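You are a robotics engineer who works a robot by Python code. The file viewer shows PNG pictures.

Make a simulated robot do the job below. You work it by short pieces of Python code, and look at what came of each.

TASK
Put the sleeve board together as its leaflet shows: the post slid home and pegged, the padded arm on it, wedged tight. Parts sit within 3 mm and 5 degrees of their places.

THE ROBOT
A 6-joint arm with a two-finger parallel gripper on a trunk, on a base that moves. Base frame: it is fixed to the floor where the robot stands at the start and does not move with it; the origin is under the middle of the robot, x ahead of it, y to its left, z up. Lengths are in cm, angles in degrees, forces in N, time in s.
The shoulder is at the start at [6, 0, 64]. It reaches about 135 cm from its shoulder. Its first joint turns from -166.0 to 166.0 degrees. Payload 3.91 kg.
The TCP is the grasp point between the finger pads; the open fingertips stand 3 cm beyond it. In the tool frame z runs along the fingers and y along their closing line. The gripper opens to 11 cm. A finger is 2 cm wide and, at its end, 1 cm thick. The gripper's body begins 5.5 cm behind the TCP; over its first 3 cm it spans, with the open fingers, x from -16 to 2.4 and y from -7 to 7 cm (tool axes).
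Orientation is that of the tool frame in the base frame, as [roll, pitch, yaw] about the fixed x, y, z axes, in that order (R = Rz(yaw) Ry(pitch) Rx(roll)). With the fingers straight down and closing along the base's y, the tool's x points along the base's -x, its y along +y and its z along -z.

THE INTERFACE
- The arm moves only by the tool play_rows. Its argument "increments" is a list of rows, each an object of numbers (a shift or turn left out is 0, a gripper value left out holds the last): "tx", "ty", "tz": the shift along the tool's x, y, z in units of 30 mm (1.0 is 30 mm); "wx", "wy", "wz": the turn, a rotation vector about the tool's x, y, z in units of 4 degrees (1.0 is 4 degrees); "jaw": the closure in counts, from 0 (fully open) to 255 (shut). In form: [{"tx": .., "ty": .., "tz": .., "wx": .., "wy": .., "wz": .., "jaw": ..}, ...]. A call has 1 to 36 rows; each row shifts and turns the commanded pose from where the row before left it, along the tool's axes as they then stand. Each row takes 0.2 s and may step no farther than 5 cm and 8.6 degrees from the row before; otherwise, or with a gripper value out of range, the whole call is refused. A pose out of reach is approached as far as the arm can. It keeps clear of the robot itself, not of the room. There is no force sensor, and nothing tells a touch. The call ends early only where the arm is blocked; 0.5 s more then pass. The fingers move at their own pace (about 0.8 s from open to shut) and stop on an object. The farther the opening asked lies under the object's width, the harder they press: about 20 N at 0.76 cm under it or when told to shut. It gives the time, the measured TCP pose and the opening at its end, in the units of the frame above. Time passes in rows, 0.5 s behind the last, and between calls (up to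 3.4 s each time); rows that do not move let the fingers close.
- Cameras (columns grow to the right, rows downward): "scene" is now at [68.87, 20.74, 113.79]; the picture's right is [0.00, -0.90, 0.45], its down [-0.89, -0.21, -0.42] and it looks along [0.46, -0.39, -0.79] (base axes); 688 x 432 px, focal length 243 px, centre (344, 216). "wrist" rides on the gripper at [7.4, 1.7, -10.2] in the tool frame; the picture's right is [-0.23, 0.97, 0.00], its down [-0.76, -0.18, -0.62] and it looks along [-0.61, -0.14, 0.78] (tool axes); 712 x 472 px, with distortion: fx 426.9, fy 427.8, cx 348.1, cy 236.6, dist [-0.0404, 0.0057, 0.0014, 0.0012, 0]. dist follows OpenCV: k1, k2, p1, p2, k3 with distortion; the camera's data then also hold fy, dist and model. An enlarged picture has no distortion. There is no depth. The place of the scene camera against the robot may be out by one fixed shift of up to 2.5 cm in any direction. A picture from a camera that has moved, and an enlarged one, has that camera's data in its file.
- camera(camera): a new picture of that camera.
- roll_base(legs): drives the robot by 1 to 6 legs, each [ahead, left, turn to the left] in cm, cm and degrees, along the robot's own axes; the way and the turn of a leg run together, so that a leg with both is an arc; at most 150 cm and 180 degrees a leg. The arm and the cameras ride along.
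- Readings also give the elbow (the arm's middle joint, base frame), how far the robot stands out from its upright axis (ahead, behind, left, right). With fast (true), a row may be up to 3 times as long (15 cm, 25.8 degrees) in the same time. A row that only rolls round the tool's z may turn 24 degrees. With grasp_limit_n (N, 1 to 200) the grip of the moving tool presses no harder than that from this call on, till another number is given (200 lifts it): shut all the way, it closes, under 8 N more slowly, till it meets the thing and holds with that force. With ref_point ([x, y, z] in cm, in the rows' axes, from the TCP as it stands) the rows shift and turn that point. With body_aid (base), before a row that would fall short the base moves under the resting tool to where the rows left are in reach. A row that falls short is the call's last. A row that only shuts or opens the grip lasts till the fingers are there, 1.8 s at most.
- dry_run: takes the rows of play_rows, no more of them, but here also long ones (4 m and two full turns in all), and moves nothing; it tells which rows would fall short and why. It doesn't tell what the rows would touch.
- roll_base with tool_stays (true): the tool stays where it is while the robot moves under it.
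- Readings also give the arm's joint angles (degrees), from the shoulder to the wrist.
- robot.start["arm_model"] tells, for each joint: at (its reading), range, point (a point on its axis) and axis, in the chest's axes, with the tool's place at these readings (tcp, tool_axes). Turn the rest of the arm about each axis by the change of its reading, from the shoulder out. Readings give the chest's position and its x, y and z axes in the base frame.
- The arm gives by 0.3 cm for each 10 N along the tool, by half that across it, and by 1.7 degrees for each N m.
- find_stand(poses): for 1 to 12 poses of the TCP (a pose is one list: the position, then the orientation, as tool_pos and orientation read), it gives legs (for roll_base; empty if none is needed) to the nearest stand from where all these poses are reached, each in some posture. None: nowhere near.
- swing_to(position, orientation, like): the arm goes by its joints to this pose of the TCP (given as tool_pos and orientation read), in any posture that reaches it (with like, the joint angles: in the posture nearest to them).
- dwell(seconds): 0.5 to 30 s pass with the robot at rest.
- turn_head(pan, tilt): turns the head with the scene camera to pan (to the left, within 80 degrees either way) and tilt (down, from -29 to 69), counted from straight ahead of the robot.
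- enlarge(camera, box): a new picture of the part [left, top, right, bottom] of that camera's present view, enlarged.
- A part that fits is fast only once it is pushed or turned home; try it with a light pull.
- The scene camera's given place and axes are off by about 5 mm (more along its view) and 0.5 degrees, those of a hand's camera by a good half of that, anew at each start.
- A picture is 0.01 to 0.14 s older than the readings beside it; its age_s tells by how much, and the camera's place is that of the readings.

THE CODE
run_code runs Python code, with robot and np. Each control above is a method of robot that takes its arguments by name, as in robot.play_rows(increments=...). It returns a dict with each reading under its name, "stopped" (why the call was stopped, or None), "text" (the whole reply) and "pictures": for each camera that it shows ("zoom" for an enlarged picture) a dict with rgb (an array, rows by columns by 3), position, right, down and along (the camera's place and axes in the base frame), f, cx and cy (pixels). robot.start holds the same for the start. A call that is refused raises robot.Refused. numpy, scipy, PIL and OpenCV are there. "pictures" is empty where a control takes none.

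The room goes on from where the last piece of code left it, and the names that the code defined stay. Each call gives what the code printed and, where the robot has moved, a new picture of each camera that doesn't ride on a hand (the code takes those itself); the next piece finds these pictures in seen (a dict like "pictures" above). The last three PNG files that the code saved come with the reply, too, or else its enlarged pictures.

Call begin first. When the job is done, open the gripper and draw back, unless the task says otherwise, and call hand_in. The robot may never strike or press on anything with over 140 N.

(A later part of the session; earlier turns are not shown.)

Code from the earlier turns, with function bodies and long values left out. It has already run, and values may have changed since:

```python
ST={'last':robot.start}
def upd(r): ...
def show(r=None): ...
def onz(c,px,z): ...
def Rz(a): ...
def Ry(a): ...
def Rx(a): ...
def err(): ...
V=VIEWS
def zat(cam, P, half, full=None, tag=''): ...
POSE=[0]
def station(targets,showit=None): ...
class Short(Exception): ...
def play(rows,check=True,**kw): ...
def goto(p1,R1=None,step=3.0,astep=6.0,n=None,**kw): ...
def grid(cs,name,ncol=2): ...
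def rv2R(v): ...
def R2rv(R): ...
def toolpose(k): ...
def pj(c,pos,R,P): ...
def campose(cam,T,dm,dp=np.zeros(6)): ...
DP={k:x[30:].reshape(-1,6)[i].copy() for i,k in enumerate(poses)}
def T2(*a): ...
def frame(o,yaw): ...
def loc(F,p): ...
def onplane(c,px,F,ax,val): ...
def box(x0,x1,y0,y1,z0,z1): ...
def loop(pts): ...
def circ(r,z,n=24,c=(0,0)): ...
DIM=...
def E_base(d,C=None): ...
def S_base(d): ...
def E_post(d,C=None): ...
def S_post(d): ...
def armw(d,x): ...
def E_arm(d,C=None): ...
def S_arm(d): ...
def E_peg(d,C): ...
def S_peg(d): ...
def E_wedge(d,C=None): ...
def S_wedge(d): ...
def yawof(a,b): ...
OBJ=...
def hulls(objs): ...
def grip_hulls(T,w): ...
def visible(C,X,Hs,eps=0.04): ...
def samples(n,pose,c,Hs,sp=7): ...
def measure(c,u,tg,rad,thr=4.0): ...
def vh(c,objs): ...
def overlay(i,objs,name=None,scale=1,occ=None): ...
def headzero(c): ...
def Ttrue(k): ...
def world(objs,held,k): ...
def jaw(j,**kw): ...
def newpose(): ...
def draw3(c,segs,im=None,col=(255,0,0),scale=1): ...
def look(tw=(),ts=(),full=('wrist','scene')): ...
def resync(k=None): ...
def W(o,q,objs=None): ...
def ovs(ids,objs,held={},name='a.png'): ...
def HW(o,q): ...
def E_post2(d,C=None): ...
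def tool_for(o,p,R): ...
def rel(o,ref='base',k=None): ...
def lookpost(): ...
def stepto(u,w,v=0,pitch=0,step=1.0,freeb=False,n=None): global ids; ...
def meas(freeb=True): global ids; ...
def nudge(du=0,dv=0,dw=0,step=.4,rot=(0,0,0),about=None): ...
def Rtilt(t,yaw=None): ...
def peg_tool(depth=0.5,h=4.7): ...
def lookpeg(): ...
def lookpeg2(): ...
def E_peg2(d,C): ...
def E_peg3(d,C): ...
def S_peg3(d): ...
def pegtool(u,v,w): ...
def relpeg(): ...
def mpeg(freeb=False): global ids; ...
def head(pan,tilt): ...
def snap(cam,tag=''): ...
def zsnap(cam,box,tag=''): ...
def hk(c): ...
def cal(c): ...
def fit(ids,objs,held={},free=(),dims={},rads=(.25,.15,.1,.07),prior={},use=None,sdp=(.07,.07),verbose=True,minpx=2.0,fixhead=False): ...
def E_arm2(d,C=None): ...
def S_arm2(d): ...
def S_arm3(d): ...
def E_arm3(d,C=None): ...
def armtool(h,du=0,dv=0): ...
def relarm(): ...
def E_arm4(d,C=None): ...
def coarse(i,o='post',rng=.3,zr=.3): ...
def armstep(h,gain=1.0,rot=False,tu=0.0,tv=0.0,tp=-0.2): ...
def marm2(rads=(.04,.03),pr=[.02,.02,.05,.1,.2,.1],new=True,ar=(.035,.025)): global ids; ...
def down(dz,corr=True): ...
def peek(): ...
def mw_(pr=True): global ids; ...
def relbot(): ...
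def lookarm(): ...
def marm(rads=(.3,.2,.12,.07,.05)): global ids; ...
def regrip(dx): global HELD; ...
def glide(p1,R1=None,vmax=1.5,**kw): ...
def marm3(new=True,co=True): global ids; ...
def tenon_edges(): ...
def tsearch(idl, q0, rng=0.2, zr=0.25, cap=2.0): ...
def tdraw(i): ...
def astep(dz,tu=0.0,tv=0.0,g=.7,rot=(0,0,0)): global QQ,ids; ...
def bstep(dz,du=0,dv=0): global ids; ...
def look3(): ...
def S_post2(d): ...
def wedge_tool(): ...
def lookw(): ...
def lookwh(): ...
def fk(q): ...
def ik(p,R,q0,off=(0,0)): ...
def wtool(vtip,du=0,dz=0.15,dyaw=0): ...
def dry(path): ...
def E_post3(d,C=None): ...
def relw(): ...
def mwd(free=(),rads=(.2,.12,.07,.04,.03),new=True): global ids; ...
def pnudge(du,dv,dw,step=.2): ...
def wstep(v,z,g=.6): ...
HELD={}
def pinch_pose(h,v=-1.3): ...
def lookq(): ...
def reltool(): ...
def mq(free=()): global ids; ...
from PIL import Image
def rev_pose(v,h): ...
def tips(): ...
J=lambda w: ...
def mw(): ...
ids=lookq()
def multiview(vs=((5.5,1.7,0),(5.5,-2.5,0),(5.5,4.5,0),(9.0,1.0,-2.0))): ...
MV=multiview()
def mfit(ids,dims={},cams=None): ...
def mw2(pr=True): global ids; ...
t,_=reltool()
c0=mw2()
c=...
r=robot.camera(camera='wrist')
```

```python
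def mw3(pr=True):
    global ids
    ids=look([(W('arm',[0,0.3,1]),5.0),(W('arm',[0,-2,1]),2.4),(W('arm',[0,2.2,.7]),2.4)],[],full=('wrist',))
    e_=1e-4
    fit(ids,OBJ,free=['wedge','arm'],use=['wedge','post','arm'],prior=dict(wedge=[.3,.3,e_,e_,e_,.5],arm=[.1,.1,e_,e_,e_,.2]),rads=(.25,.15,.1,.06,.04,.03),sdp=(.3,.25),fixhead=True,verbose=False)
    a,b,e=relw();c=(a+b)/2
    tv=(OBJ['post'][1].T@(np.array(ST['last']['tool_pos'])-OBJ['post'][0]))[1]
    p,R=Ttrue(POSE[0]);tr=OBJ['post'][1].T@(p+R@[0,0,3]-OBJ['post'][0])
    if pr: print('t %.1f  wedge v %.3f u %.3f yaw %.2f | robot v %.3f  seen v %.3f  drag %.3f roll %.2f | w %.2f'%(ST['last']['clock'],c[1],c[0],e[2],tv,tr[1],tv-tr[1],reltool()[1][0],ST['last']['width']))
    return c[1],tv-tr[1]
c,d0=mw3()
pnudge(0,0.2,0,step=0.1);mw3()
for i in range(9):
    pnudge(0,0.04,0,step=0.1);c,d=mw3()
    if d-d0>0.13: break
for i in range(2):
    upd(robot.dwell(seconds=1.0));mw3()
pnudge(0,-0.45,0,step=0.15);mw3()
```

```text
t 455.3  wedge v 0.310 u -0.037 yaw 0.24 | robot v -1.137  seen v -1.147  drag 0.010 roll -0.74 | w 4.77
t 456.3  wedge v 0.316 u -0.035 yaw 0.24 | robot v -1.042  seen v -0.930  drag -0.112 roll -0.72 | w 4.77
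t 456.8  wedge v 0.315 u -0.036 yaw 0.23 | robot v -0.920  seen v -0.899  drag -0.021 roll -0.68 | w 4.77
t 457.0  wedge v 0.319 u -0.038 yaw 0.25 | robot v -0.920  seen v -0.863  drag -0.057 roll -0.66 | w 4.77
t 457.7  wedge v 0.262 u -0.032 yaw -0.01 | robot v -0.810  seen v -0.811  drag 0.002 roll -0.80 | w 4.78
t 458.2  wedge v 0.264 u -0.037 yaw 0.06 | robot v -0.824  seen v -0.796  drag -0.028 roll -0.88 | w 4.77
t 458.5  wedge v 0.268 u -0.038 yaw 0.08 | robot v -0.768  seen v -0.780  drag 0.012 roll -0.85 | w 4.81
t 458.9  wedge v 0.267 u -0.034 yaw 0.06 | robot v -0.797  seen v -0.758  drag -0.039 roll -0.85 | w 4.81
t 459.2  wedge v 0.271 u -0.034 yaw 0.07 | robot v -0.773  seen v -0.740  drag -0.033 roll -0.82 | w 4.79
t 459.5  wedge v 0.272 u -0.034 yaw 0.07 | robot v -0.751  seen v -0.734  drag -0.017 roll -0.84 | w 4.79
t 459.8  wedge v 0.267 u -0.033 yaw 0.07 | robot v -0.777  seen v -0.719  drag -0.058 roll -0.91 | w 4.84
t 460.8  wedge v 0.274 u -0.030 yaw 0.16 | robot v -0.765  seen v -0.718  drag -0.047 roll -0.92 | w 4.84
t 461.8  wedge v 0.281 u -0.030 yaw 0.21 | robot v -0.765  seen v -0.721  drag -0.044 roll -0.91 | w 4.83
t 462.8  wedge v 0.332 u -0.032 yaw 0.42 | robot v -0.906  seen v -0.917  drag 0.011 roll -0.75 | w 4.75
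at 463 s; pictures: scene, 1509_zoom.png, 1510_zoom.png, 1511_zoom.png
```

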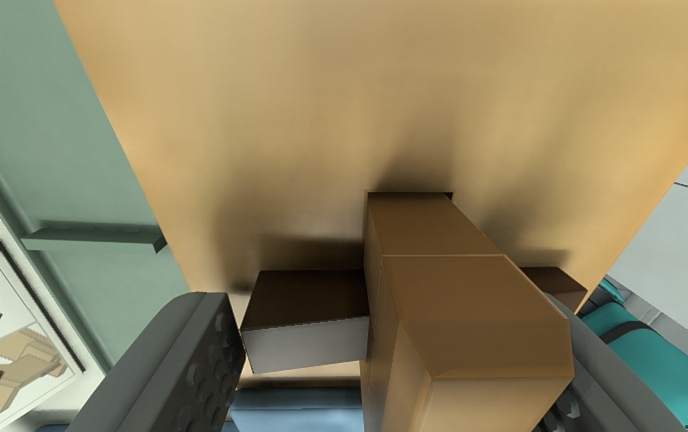

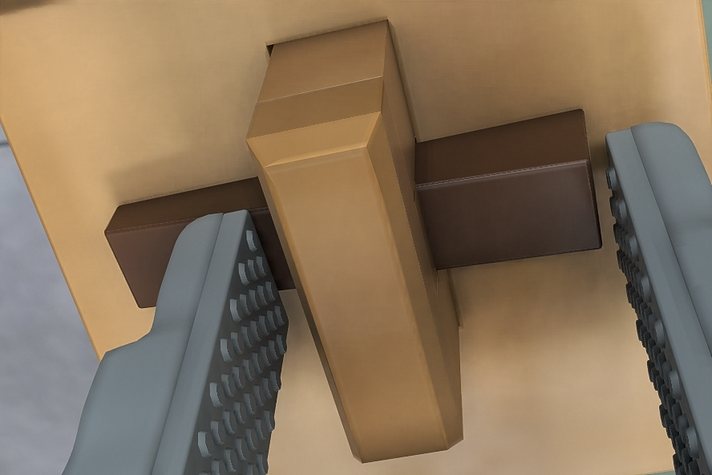

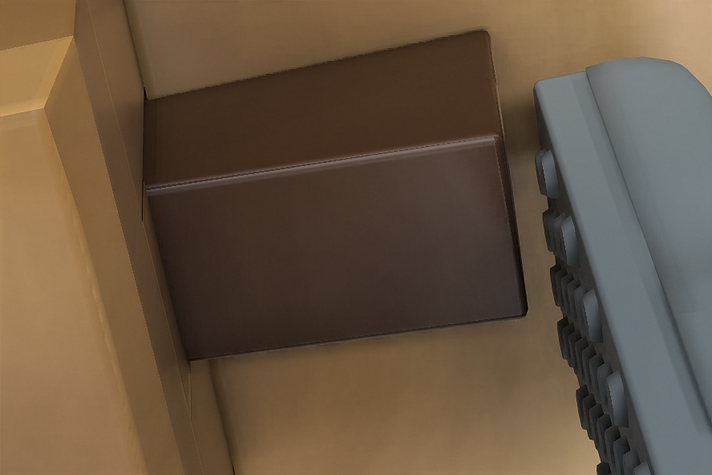

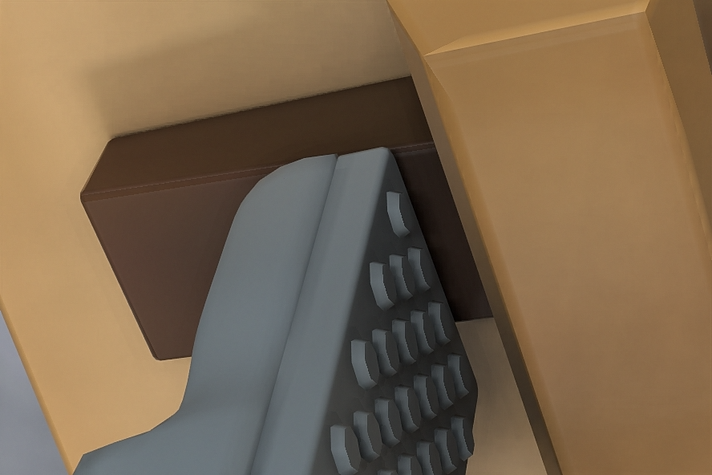

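```python
pnudge(0,-0.1,1.5,step=0.75)
jaw(14)
goto(*pinch_pose(2.0,v=-1.0),step=1.0)
mw3();t,_=reltool();print(t)
pnudge(-0.05-t[0],-0.98-t[1],0.38-t[2],step=0.4)
mw3();print(reltool(),tips())
mw2();print(reltool(),tips())
r=robot.camera(camera='wrist');Image.fromarray(r['pictures']['wrist']['rgb']).save('w_now.png')
z=robot.enlarge(camera='wrist',box=[190,90,470,276]);Image.fromarray(z['pictures']['zoom']['rgb']).save('z_now.png')
```

```text
t 465.1  wedge v 0.328 u -0.027 yaw 0.41 | robot v -1.213  seen v -1.070  drag -0.143 roll -0.49 | w 10.36
[-0.118 -1.094  2.214]
t 466.6  wedge v 0.331 u -0.027 yaw 0.44 | robot v -1.008  seen v -1.041  drag 0.033 roll -0.37 | w 10.36
(array([-0.096, -1.069,  0.408]), array([-0.367, -0.47 ,  0.09 ])) [array([-0.151,  4.11 ,  0.459]), array([-0.041, -6.249,  0.356])]
c [-0.043  0.344  0.026] [ 1.054 -0.223  0.763] arm [ 3.721  0.059 13.581] w 10.36 t 466.6
(array([-0.106, -1.08 ,  0.384]), array([ 0.074, -0.19 ,  0.091])) [array([-0.168,  4.099,  0.476]), array([-0.044, -6.259,  0.292])]
at 467 s; pictures: scene, w_now.png, z_now.png
```

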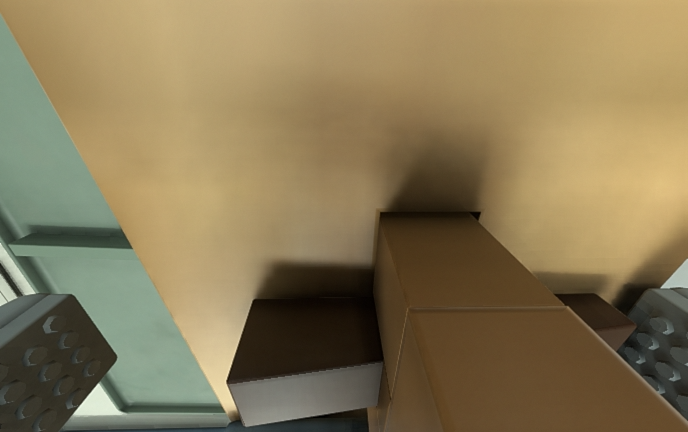

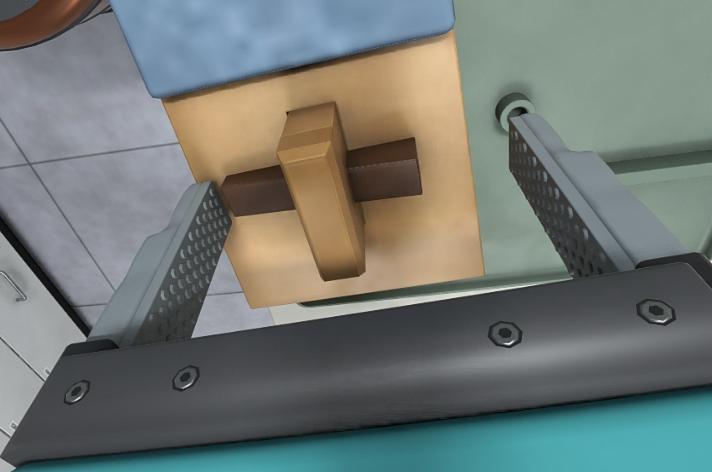

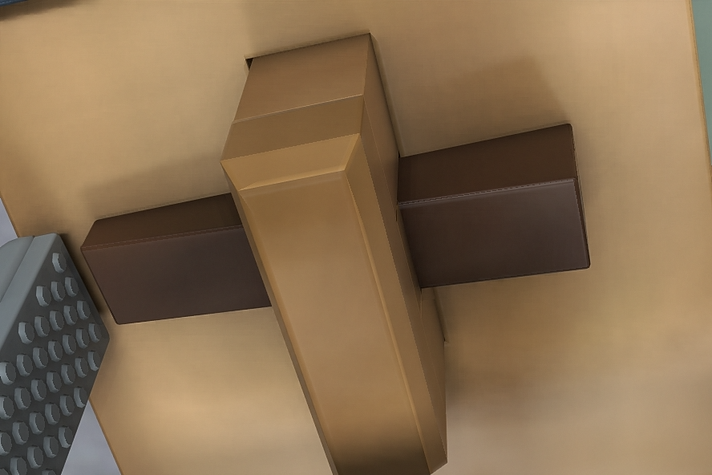

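```python
import cv2
BOX=[190,90,470,276]
def zi(): return cv2.cvtColor(robot.enlarge(camera='wrist',box=BOX)['pictures']['zoom']['rgb'],cv2.COLOR_RGB2GRAY).astype(np.float32)
Z0=zi()
def track(Z,cx,cy,h=22,s=60):
    T=Z0[cy-h:cy+h,cx-h:cx+h];y0=max(0,cy-h-s);x0=max(0,cx-h-s);S=Z[y0:cy+h+s,x0:cx+h+s]
    m=cv2.matchTemplate(S,T,cv2.TM_CCOEFF_NORMED);j,i=np.unravel_index(m.argmax(),m.shape)
    f=lambda a,b,c:0.5*(a-c)/(a-2*b+c)
    return np.array([x0+i+f(*m[j,i-1:i+2])-(cx-h),y0+j+f(*m[j-1:j+2,i])-(cy-h)])
def step_rep():
    Z=zi();e=track(Z,587,264);t=track(Z,422,287);k=track(Z,250,62)
    c=mw2(False)
    tv=(OBJ['post'][1].T@(np.array(ST['last']['tool_pos'])-P0ref))[1]
    print('t %.1f c %.3f | end-junction %.3f | junction %.3f corner %.3f | robot %.3f w %.2f'%(ST['last']['clock'],c,(e-t)[0]/76,t[0]/72,k[0]/62,tv,ST['last']['width']))
    return c
P0ref=np.array(ST['last']['tool_pos'])
c0=step_rep()
pnudge(0,-0.2,0,step=0.1);step_rep()
for i in range(8):
    pnudge(0,-0.05,0,step=0.1);c=step_rep()
    if c<c0-0.04: break
r=robot.camera(camera='wrist');Image.fromarray(r['pictures']['wrist']['rgb']).save('w_now.png')
```

```text
t 466.6 c 0.345 | end-junction 0.000 | junction -0.000 corner 0.000 | robot 0.000 w 10.36
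t 467.3 c 0.339 | end-junction -0.005 | junction -0.100 corner -0.114 | robot -0.281 w 10.36
t 467.6 c 0.337 | end-junction -0.008 | junction -0.127 corner -0.143 | robot -0.298 w 10.36
t 468.3 c 0.341 | end-junction -0.013 | junction -0.261 corner -0.303 | robot -0.315 w 10.36
t 468.6 c 0.340 | end-junction -0.011 | junction -0.254 corner -0.296 | robot -0.320 w 10.36
t 469.0 c 0.341 | end-junction -0.012 | junction -0.252 corner -0.294 | robot -0.318 w 10.36
t 469.3 c 0.342 | end-junction -0.012 | junction -0.263 corner -0.307 | robot -0.298 w 10.36
t 469.8 c 0.346 | end-junction -0.014 | junction -0.278 corner -0.326 | robot -0.440 w 10.41
t 470.4 c 0.339 | end-junction -0.012 | junction -0.321 corner -0.384 | robot -0.443 w 10.42
t 470.8 c 0.335 | end-junction -0.011 | junction -0.336 corner -0.420 | robot -0.456 w 10.43
at 471 s; pictures: scene, w_now.png
```

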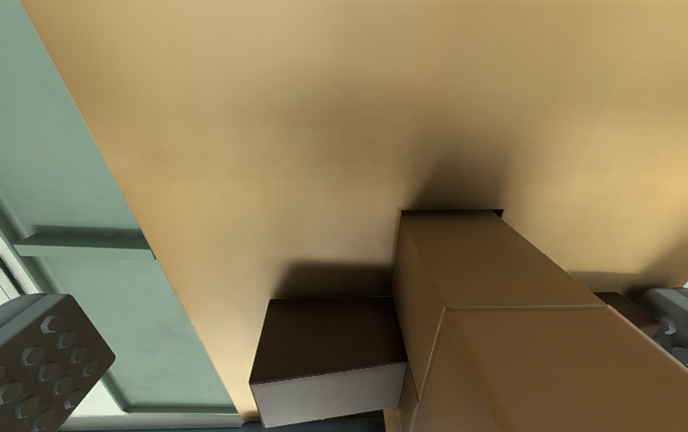

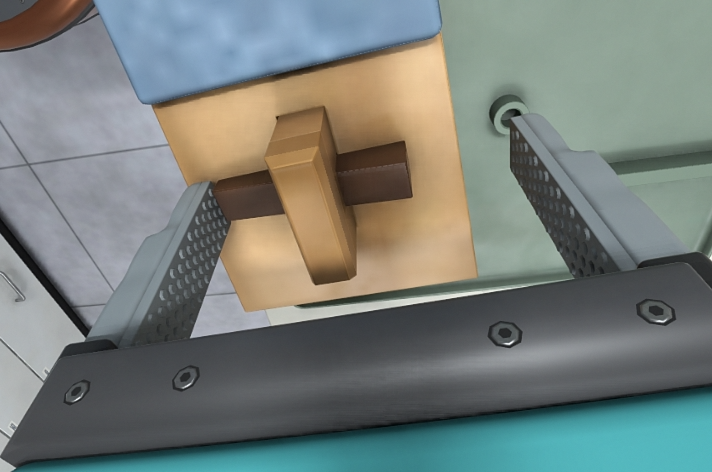

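```python
for i in range(10):
    upd(robot.dwell(seconds=1.0));c=step_rep()
    if c<0.275: break
r=robot.camera(camera='wrist');Image.fromarray(r['pictures']['wrist']['rgb']).save('w_now.png')
```

```text
t 471.9 c 0.323 | end-junction -0.007 | junction -0.338 corner -0.418 | robot -0.590 w 10.43
t 472.9 c 0.313 | end-junction 0.004 | junction -0.341 corner -0.421 | robot -0.600 w 10.42
t 473.9 c 0.304 | end-junction 0.011 | junction -0.344 corner -0.422 | robot -0.600 w 10.41
t 474.9 c 0.299 | end-junction 0.017 | junction -0.346 corner -0.424 | robot -0.610 w 10.41
t 475.9 c 0.292 | end-junction 0.024 | junction -0.346 corner -0.421 | robot -0.610 w 10.40
t 476.9 c 0.288 | end-junction 0.026 | junction -0.346 corner -0.423 | robot -0.610 w 10.40
t 477.9 c 0.280 | end-junction 0.031 | junction -0.349 corner -0.424 | robot -0.620 w 10.37
t 478.9 c 0.276 | end-junction 0.033 | junction -0.350 corner -0.424 | robot -0.620 w 10.37
t 479.9 c 0.272 | end-junction 0.039 | junction -0.351 corner -0.425 | robot -0.620 w 10.37
at 480 s; pictures: scene, w_now.png
```

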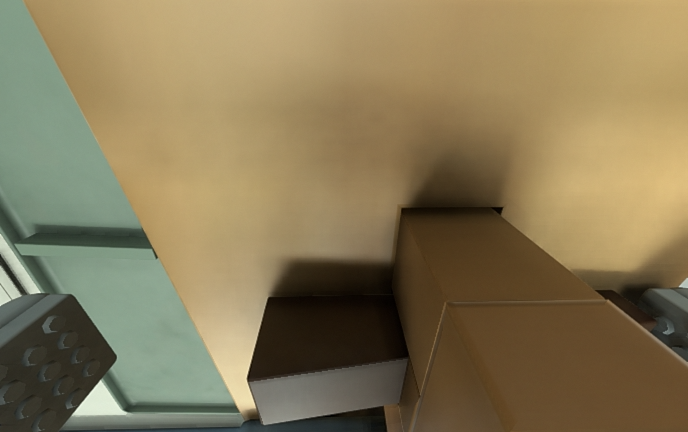

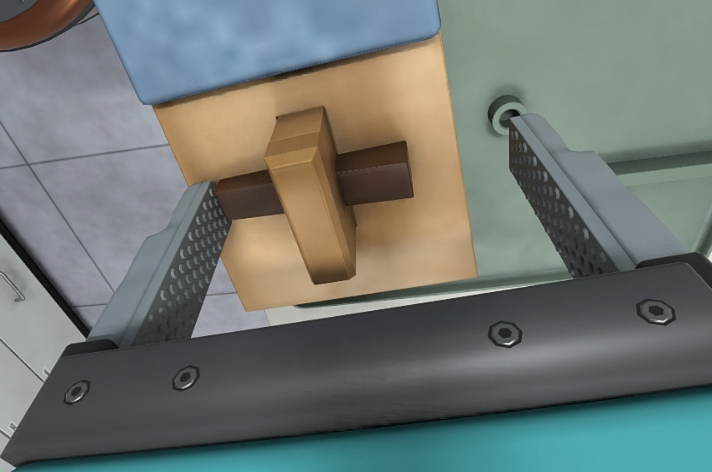

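```python
c=step_rep();prev=c
for i in range(22):
    if ST['last']['width']<10.395: pnudge(0,-0.03,0,step=0.1)
    upd(robot.dwell(seconds=0.7));c=step_rep()
    if c<0.17 or prev-c>0.03: break
    prev=c
r=robot.camera(camera='wrist');Image.fromarray(r['pictures']['wrist']['rgb']).save('w_now.png')
```

```text
t 479.9 c 0.271 | end-junction 0.039 | junction -0.351 corner -0.425 | robot -0.620 w 10.37
t 480.9 c 0.267 | end-junction 0.044 | junction -0.350 corner -0.421 | robot -0.623 w 10.37
t 481.9 c 0.264 | end-junction 0.047 | junction -0.351 corner -0.422 | robot -0.623 w 10.37
t 482.9 c 0.262 | end-junction 0.050 | junction -0.352 corner -0.423 | robot -0.623 w 10.37
t 483.9 c 0.262 | end-junction 0.052 | junction -0.351 corner -0.423 | robot -0.632 w 10.37
t 484.9 c 0.257 | end-junction 0.058 | junction -0.355 corner -0.428 | robot -0.632 w 10.37
t 486.4 c 0.128 | end-junction 0.179 | junction -0.485 corner -0.584 | robot -0.777 w 10.36
at 486 s; pictures: scene, w_now.png
```

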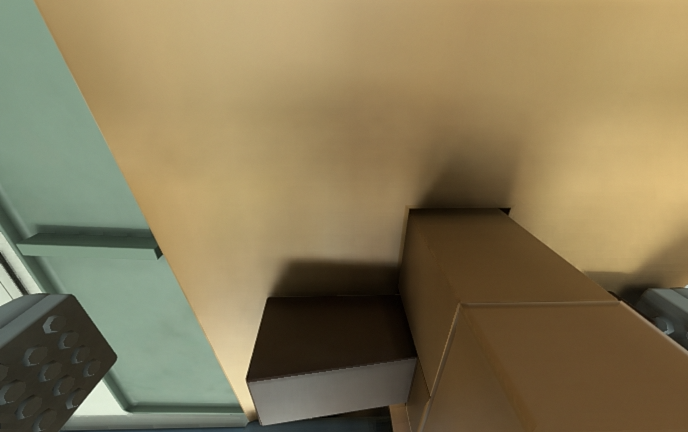

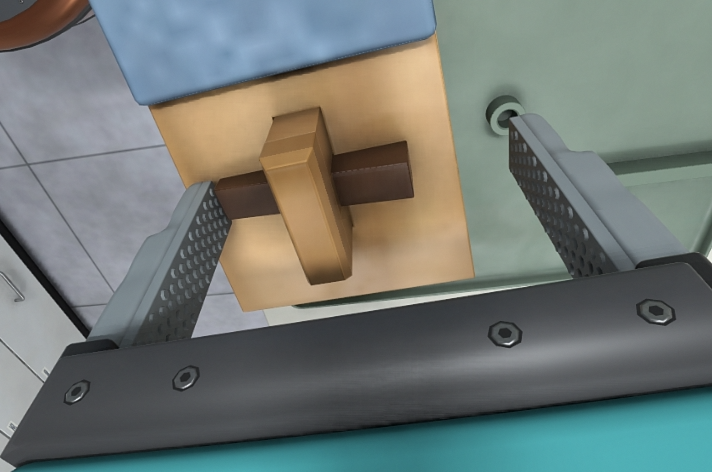

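```python
pnudge(0,0.35,0.0,step=0.2)
pnudge(0,0,0.55,step=0.3)
mw2();t,_=reltool();print(t,tips())
pnudge(-0.02-t[0],1.2-t[1],0.9-t[2],step=0.7)
upd(robot.dwell(seconds=1.0))
mw2();print(reltool(),tips(),relw())
r=robot.camera(camera='wrist');Image.fromarray(r['pictures']['wrist']['rgb']).save('w_now.png')
```

```text
c [-0.037  0.13   0.024] [ 1.056 -0.223  0.441] arm [ 3.713  0.042 13.581] w 10.36 t 488.2
[-0.025 -1.194  0.84 ] [array([-0.05 ,  3.985,  0.929]), array([-0.001, -6.373,  0.75 ])]
c [-0.035  0.158  0.024] [ 1.058 -0.223  0.237] arm [ 3.713  0.071 13.581] w 10.36 t 490.5
(array([-0.01 ,  1.125,  0.941]), array([ 0.197, -0.18 ,  0.045])) [array([-0.015,  6.304,  1.045]), array([-0.005, -4.054,  0.838])] (array([-0.021, -3.296,  0.011]), array([-0.05 ,  3.611,  0.038]), array([ 1.058, -0.223,  0.237]))
at 490 s; pictures: scene, w_now.png
```

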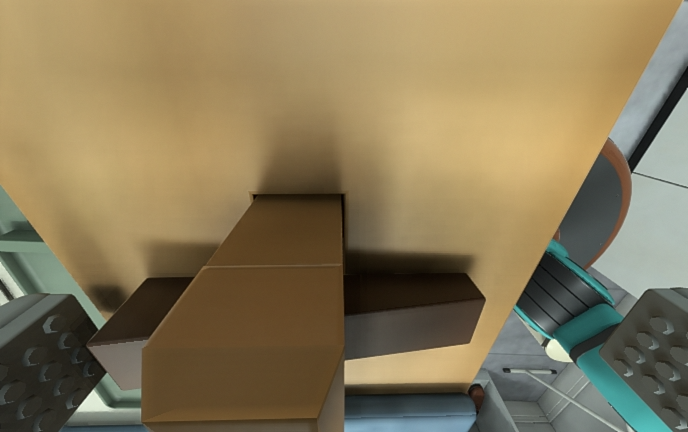

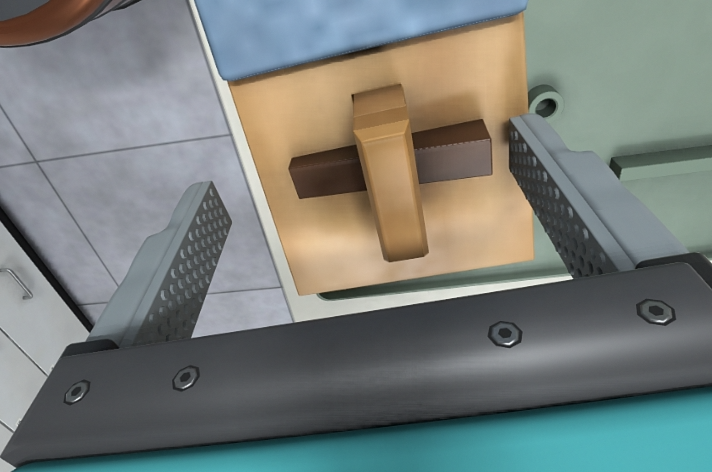

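```python
import copy
SAVE=copy.deepcopy(OBJ)
mfit(MV)
B0=copy.deepcopy(OBJ)
e_=1e-4
for k in sorted(set(V[i]['pose'] for i in MV)):
    for cam in('wrist','scene'):
        O=copy.deepcopy(B0);ii=[i for i in MV if V[i]['pose']==k and V[i]['cam']==cam];dp=DP[k].copy()
        fit(ii,O,free=['wedge','post','arm'],use=['wedge','post','arm'],prior=dict(wedge=[.3,.3,e_,e_,e_,.5],post=[.2,.2,e_,e_,e_,.2],arm=[.2,.2,e_,e_,e_,.3]),rads=(.1,.06,.04,.03),sdp=(.05,.05),fixhead=True,verbose=False)
        cv=O['post'][1].T@(cal(V[ii[0]])['position']-O['post'][0]);DP[k]=dp
        q=O['post'][1].T@(O['wedge'][0]+O['wedge'][1]@[DIM['wedge']['L']/2,0,0]-O['post'][0]);a=O['post'][1].T@(O['arm'][0]-O['post'][0])
        print(k,cam,'cam v %.2f'%cv[1],'wedge v %.3f'%q[1],'arm v %.3f'%a[1])
OBJ.update(SAVE)
```

```text
wedge n 3045 mad mm 0.08 [ 70.941 -10.637  95.769] [  1.144   0.304 167.92 ] sd [0.025 0.025 0.024 0.093 0.057 0.04 ]
post n 4918 mad mm 0.11 [ 67.173 -13.701  82.141] [-0.577  0.118 77.428] sd [0.029 0.03  0.024 0.052 0.046 0.041]
arm n 1605 mad mm 0.13 [67.789 -9.966 95.712] [-0.333  0.618 77.165] sd [0.025 0.025 0.024 0.052 0.056 0.04 ]
wedge [-0.015 -3.148  0.009] [-0.075  3.759  0.041] [ 1.021 -0.272  0.491] centre [-0.045  0.306  0.025] arm [ 3.751  0.075 13.58 ] [ 0.244  0.503 -0.258]
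172 wrist cam v 0.06 wedge v 0.313 arm v 0.090
172 scene cam v 1.18 wedge v 0.306 arm v 0.069
173 wrist cam v -3.93 wedge v 0.293 arm v 0.062
173 scene cam v -2.86 wedge v 0.287 arm v 0.067
174 wrist cam v 2.99 wedge v 0.307 arm v 0.063
174 scene cam v 4.11 wedge v 0.314 arm v 0.061
175 wrist cam v -0.59 wedge v 0.323 arm v 0.097
175 scene cam v 0.56 wedge v 0.290 arm v 0.057
at 490 s; pictures: none, as the robot has not moved
```

```python
BOX=[260,85,520,257]
jaw(J(9.15));upd(robot.dwell(seconds=0.5))
z=robot.enlarge(camera='wrist',box=BOX);Image.fromarray(z['pictures']['zoom']['rgb']).save('z_now.png')
Z0=zi();print(J(9.15),mw2(),tips())
```

```text
c [-0.037  0.216  0.025] [ 1.058 -0.223  0.257] arm [ 3.704  0.079 13.581] w 9.08 t 491.5
44 0.21572208404374615 [array([0.014, 5.65 , 0.987]), array([ 0.011, -3.427,  0.778])]
at 492 s; pictures: scene, z_now.png
```

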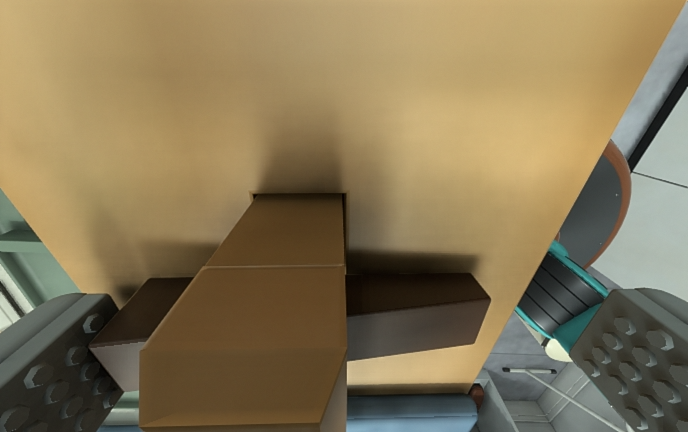

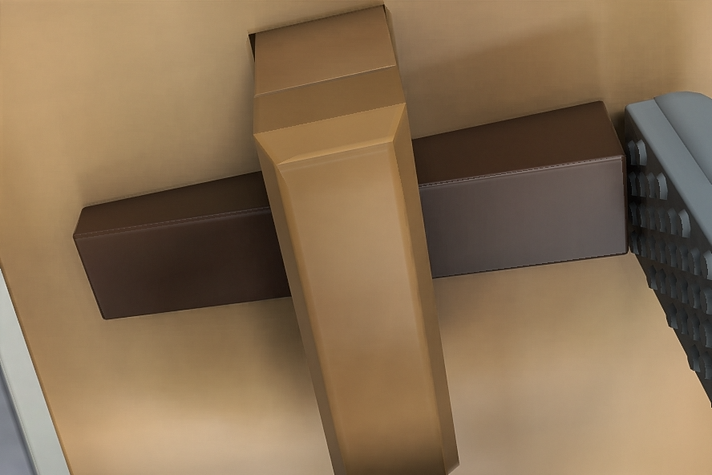

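```python
def rep2():
    Z=zi();tp=track(Z,92,215)+track(Z,108,312);jn=track(Z,262,172)+track(Z,290,297)
    c=mw2(False)
    print('t %.1f jaw %d w %.2f c %.3f | tip-junction %.3f junction %.3f'%(ST['last']['clock'],jj,ST['last']['width'],c,-(tp-jn)[0]/2/74,-jn[0]/2/74))
    return c
jj=44;c=rep2()
for i in range(12):
    jj+=1;jaw(jj);upd(robot.dwell(seconds=0.5));c=rep2()
    if c>0.28: break
z=robot.enlarge(camera='wrist',box=BOX);Image.fromarray(z['pictures']['zoom']['rgb']).save('z_now.png')
```

```text
t 491.5 jaw 44 w 9.08 c 0.217 | tip-junction 0.000 junction -0.000
t 492.3 jaw 45 w 9.08 c 0.211 | tip-junction 0.000 junction 0.001
t 493.2 jaw 46 w 9.08 c 0.220 | tip-junction 0.000 junction 0.001
t 494.0 jaw 47 w 9.08 c 0.214 | tip-junction 0.000 junction 0.001
t 495.4 jaw 48 w 8.97 c 0.219 | tip-junction 0.016 junction 0.032
t 496.2 jaw 49 w 8.97 c 0.219 | tip-junction 0.015 junction 0.035
t 497.7 jaw 50 w 8.87 c 0.264 | tip-junction 0.088 junction -0.046
t 498.5 jaw 51 w 8.87 c 0.265 | tip-junction 0.088 junction -0.046
t 500.1 jaw 52 w 8.77 c 0.301 | tip-junction 0.069 junction 0.036
at 500 s; pictures: scene, z_now.png
```

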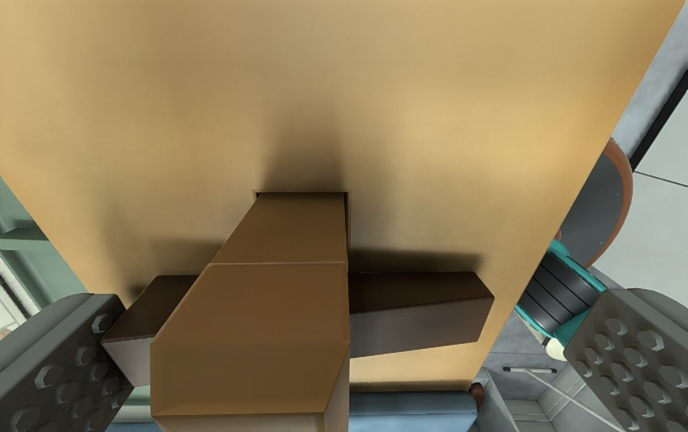

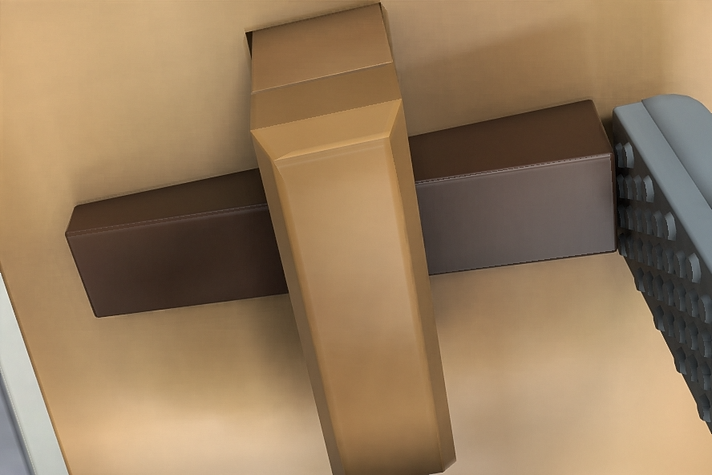

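```python
jaw(20);print(mw2())
pnudge(0,0,4.0,step=1.0)
jaw(60)
MV2=multiview()
mfit(MV2)
def perview(MV):
    B0=copy.deepcopy(OBJ);out=[]
    for k in sorted(set(V[i]['pose'] for i in MV)):
        for cam in('wrist','scene'):
            O=copy.deepcopy(B0);ii=[i for i in MV if V[i]['pose']==k and V[i]['cam']==cam];dp=DP[k].copy()
            fit(ii,O,free=['wedge','post','arm'],use=['wedge','post','arm'],prior=dict(wedge=[.3,.3,e_,e_,e_,.5],post=[.2,.2,e_,e_,e_,.2],arm=[.2,.2,e_,e_,e_,.3]),rads=(.1,.06,.04,.03),sdp=(.05,.05),fixhead=True,verbose=False)
            cv=O['post'][1].T@(cal(V[ii[0]])['position']-O['post'][0]);DP[k]=dp
            q=O['post'][1].T@(O['wedge'][0]+O['wedge'][1]@[DIM['wedge']['L']/2,0,0]-O['post'][0]);a=O['post'][1].T@(O['arm'][0]-O['post'][0])
            print(k,cam,'cam v %.2f'%cv[1],'wedge v %.3f'%q[1],'arm v %.3f'%a[1]);out.append(q[1])
    print('mean',np.mean(out))
perview(MV2)
ovs([i for i in MV2 if V[i]['tag']=='z'][:4],OBJ,HELD)
```

```text
c [-0.033  0.309  0.026] [ 1.059 -0.224  0.168] arm [ 3.702  0.092 13.581] w 10.16 t 500.6
0.30923171468738
wedge n 3057 mad mm 0.09 [ 70.935 -10.696  95.774] [  1.197   0.318 167.736] sd [0.025 0.025 0.024 0.093 0.057 0.04 ]
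post n 4888 mad mm 0.11 [ 67.123 -13.753  82.145] [-0.425  0.11  77.726] sd [0.029 0.03  0.024 0.051 0.044 0.041]
arm n 1671 mad mm 0.14 [ 67.789 -10.033  95.73 ] [ 0.069  0.602 77.564] sd [0.025 0.025 0.024 0.053 0.058 0.04 ]
wedge [-0.027 -3.176  0.017] [-0.028  3.731  0.03 ] [ 1.087 -0.107  0.009] centre [-0.027  0.277  0.024] arm [ 3.75   0.039 13.593] [ 0.495  0.493 -0.158]
246 wrist cam v -0.03 wedge v 0.285 arm v 0.058
246 scene cam v 1.19 wedge v 0.282 arm v 0.038
247 wrist cam v -4.18 wedge v 0.264 arm v 0.036
247 scene cam v -3.01 wedge v 0.244 arm v 0.037
248 wrist cam v 2.79 wedge v 0.282 arm v 0.047
248 scene cam v 4.03 wedge v 0.301 arm v 0.052
249 wrist cam v -0.69 wedge v 0.291 arm v 0.033
249 scene cam v 0.60 wedge v 0.262 arm v 0.024
mean 0.27624778613040935
at 509 s; pictures: scene, a.png
```

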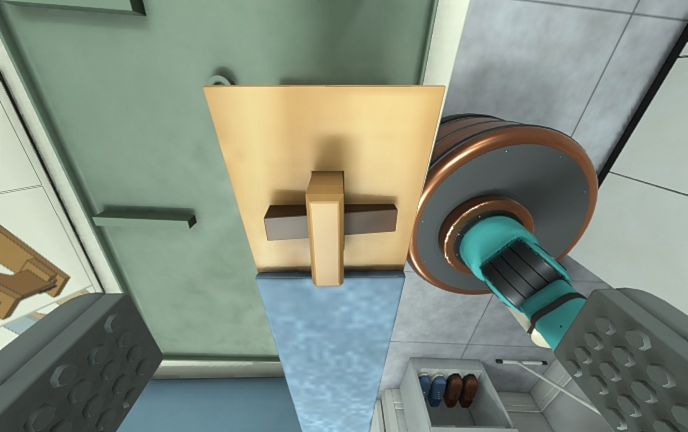

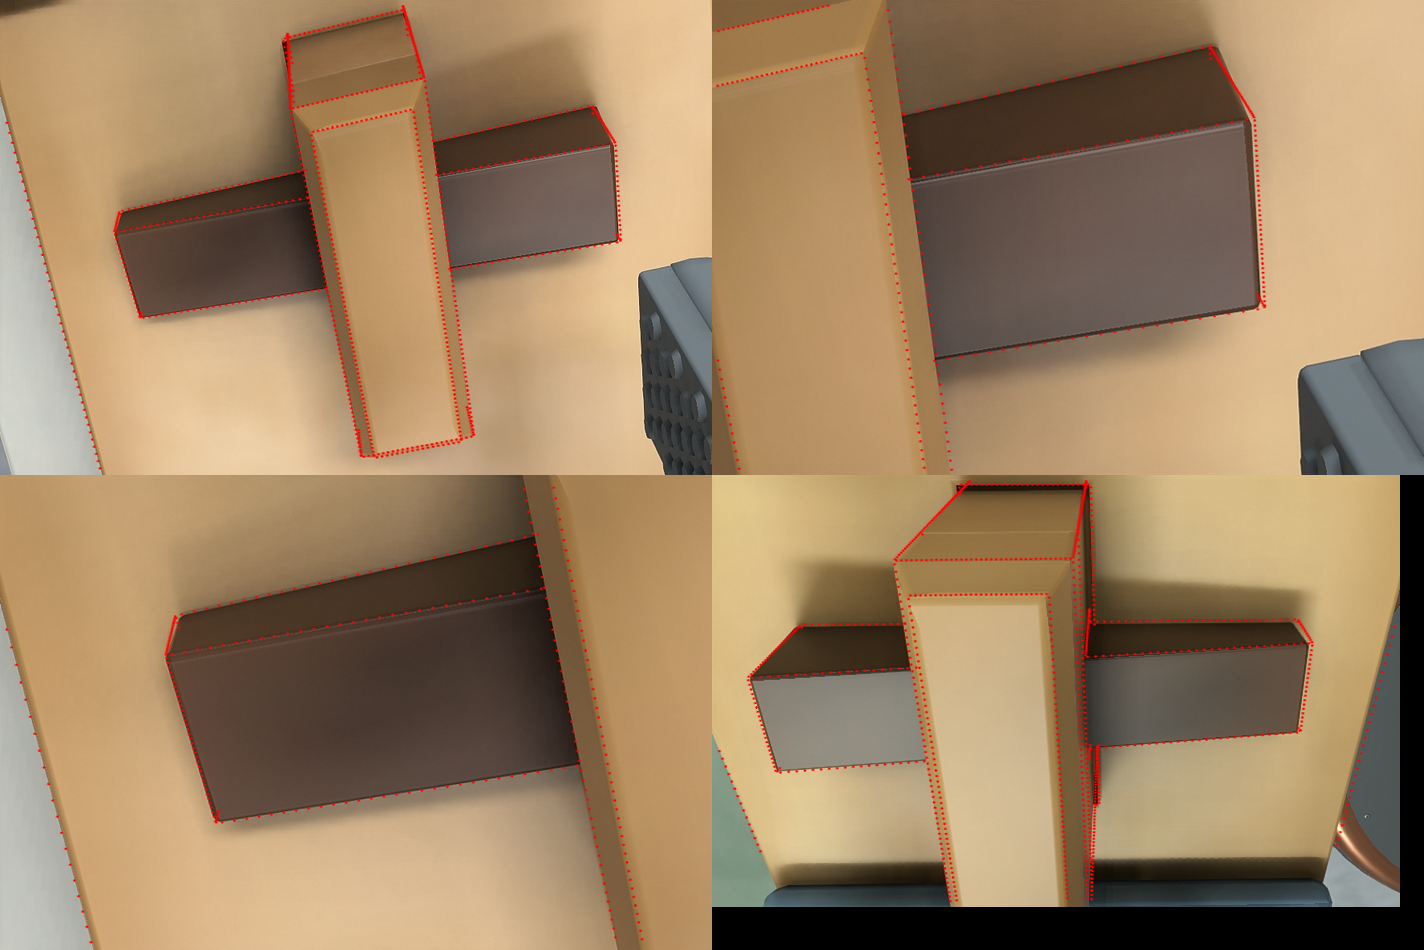

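```python
print(OBJ.keys(),DIM['base'])
def footlook():
    return look([(W('base',[1.5,0,1.5]),5),(W('base',[8,0,1.5]),6)],[(W('base',[1.0,0,1.5]),5),(W('base',[8,0,1.5]),7),(W('base',[20,0,0]),12)])
def at(h,v,u,step=2.5):
    p,R=pinch_pose(h,v=v);goto(p+OBJ['post'][1][:,0]*u,R,step=step);upd(robot.dwell(seconds=0.5))
FV=[]
at(7,14,4);at(1,14,4);FV+=footlook();show()
at(7,14,4);at(7,-14,4);at(1,-14,4);FV+=footlook();show()
at(7,-14,4);at(7,-3,-14);at(1,-3,-14);FV+=footlook();show()
grid([i for i in FV if V[i]['tag']=='full']) if False else None
ovs([i for i in FV if V[i]['tag']=='full'],OBJ,HELD)
```

```text
dict_keys(['base', 'post', 'peg', 'arm', 'wedge']) {'u0': np.float64(-1.990093082796182), 'u1': np.float64(35.89121721372337), 'hw': np.float64(5.468339943162739), 'th': np.float64(1.6018688905608987), 'rm': np.float64(2.0071467275106034), 'rs': np.float64(10.71647096939393), 're': np.float64(12.441280383035854), 'ro': np.float64(4.97420912075387), 'ri': np.float64(1.6607778688285941), 'rh': np.float64(1.7856896999665413), 'lb': np.float64(0.9035642989520836), 'hr': np.float64(0.6417815465173563)}
t 512.8 pos [54.95, -3.18, 99.85] ori [-179.3, 0.7, 77.7] w 8.36 J [56.1, -17.1, 0.0, 113.5, -0.8, 83.5, 46.4] stop None
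t 519.4 pos [82.36, -9.27, 100.12] ori [-179.3, 0.7, 77.7] w 8.36 J [38.9, 5.2, 0.0, 91.5, -0.8, 83.4, 63.7] stop None
t 525.3 pos [67.66, -24.66, 99.98] ori [-179.5, 0.4, 77.7] w 8.36 J [57.4, 6.8, 0.0, 89.7, -0.6, 83.5, 45.1] stop None
at 525 s; pictures: scene, a.png
```

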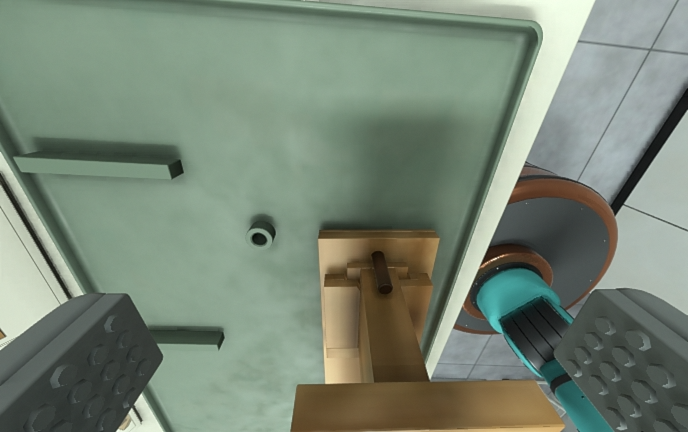

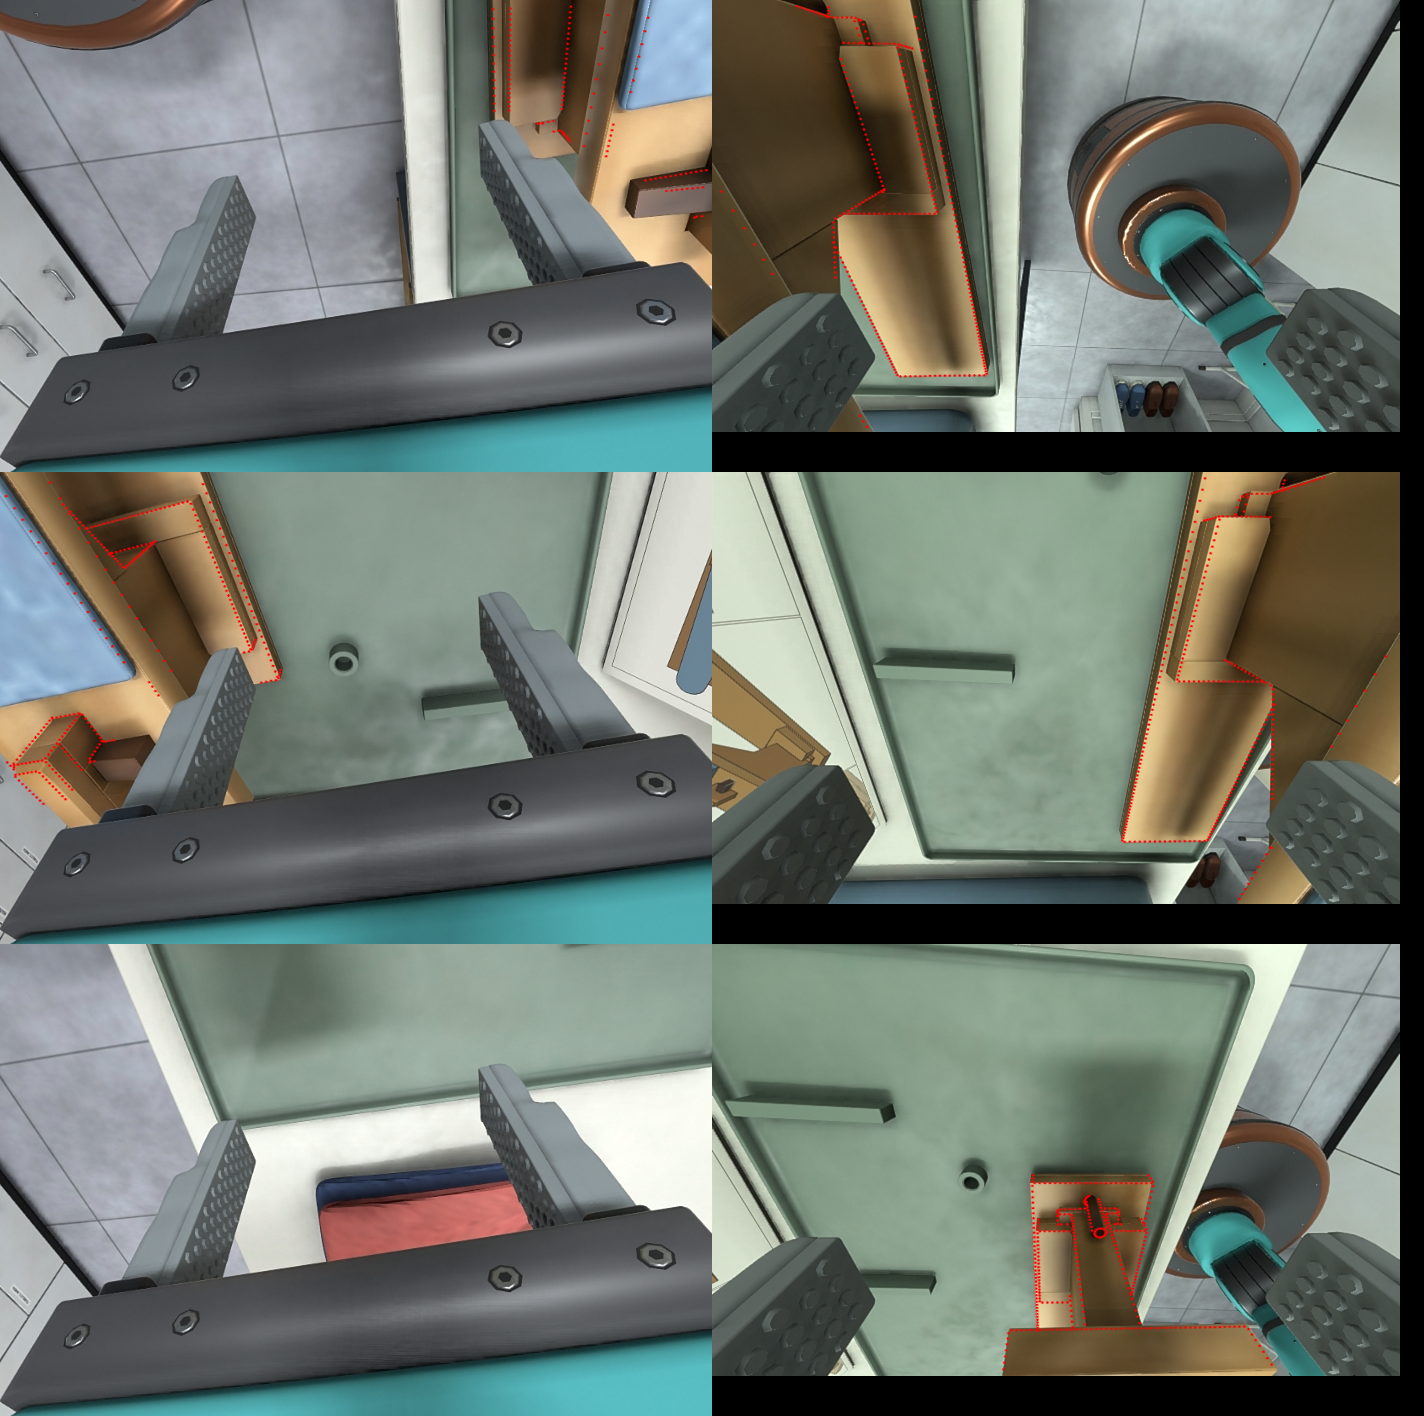

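```python
at(1,-13,-14);at(-1,-14,-5);FV+=footlook()
at(1,-13,-14);at(1,13,-14);at(-1,14,-5);FV+=footlook();show()
def allfit(ids):
    fit(ids,OBJ,free=['base','post','peg','arm','wedge'],prior=dict(base=[.3,.3,.1,.3,.3,1],post=[.3,.3,.1,.6,.6,1],arm=[.3,.3,.2,.6,.6,1],peg=[.3,.3,.2,3,3,.01],wedge=[.2,.2,.1,.5,.5,1]),rads=(.35,.25,.15,.1,.06,.04),sdp=(.1,.12),fixhead=True,verbose=True)
    for o in('post','peg','arm'): print(o,*rel(o,'base'))
    print('arm/post',*rel('arm','post'));print('wedge',*relw())
    a,b,e=relw();wc=W('wedge',[DIM['wedge']['L']/2,0,0]);print('wedge centre in base',OBJ['base'][1].T@(wc-OBJ['base'][0]))
allfit(FV+MV2)
ovs([i for i in FV if V[i]['tag']=='z' and V[i]['cam']=='scene'][-6:],OBJ,HELD)
```

```text
t 535.8 pos [52.91, -12.26, 97.92] ori [-179.6, 0.4, 77.7] w 8.36 J [64.1, -10.4, 0.0, 110.1, -0.6, 80.2, 38.4] stop None
base n 3466 mad mm 0.14 [ 66.807 -14.411  81.989] [-0.173 -0.036 77.22 ] sd [0.035 0.035 0.028 0.043 0.044 0.041]
post n 6476 mad mm 0.13 [ 67.014 -13.851  82.16 ] [-0.249  0.519 77.544] sd [0.035 0.035 0.028 0.041 0.04  0.041]
arm n 2153 mad mm 0.17 [ 67.756 -10.041  95.731] [-0.165  0.561 77.598] sd [0.032 0.032 0.028 0.047 0.05  0.043]
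wedge n 3268 mad mm 0.10 [ 70.909 -10.703  95.779] [  1.427   0.365 167.637] sd [0.032 0.033 0.029 0.096 0.062 0.046]
peg n 491 mad mm 0.12 [ 66.808 -14.419  80.836] [ 0.437 -0.351  0.004] sd [0.036 0.036 0.029 0.084 0.105 0.01 ]
post [ 0.592 -0.078  0.171] [-0.076  0.554  0.325]
peg [-0.009  0.001 -1.153] [  0.44   -0.175 -77.216]
arm [ 4.479  0.    13.74 ] [0.008 0.596 0.38 ]
arm/post [ 3.756  0.039 13.606] [0.083 0.042 0.054]
wedge [-0.008 -3.184  0.044] [-0.019  3.723  0.03 ] [0.907 0.117 0.09 ]
wedge centre in base [ 4.507  0.232 13.766]
at 536 s; pictures: scene, a.png
```

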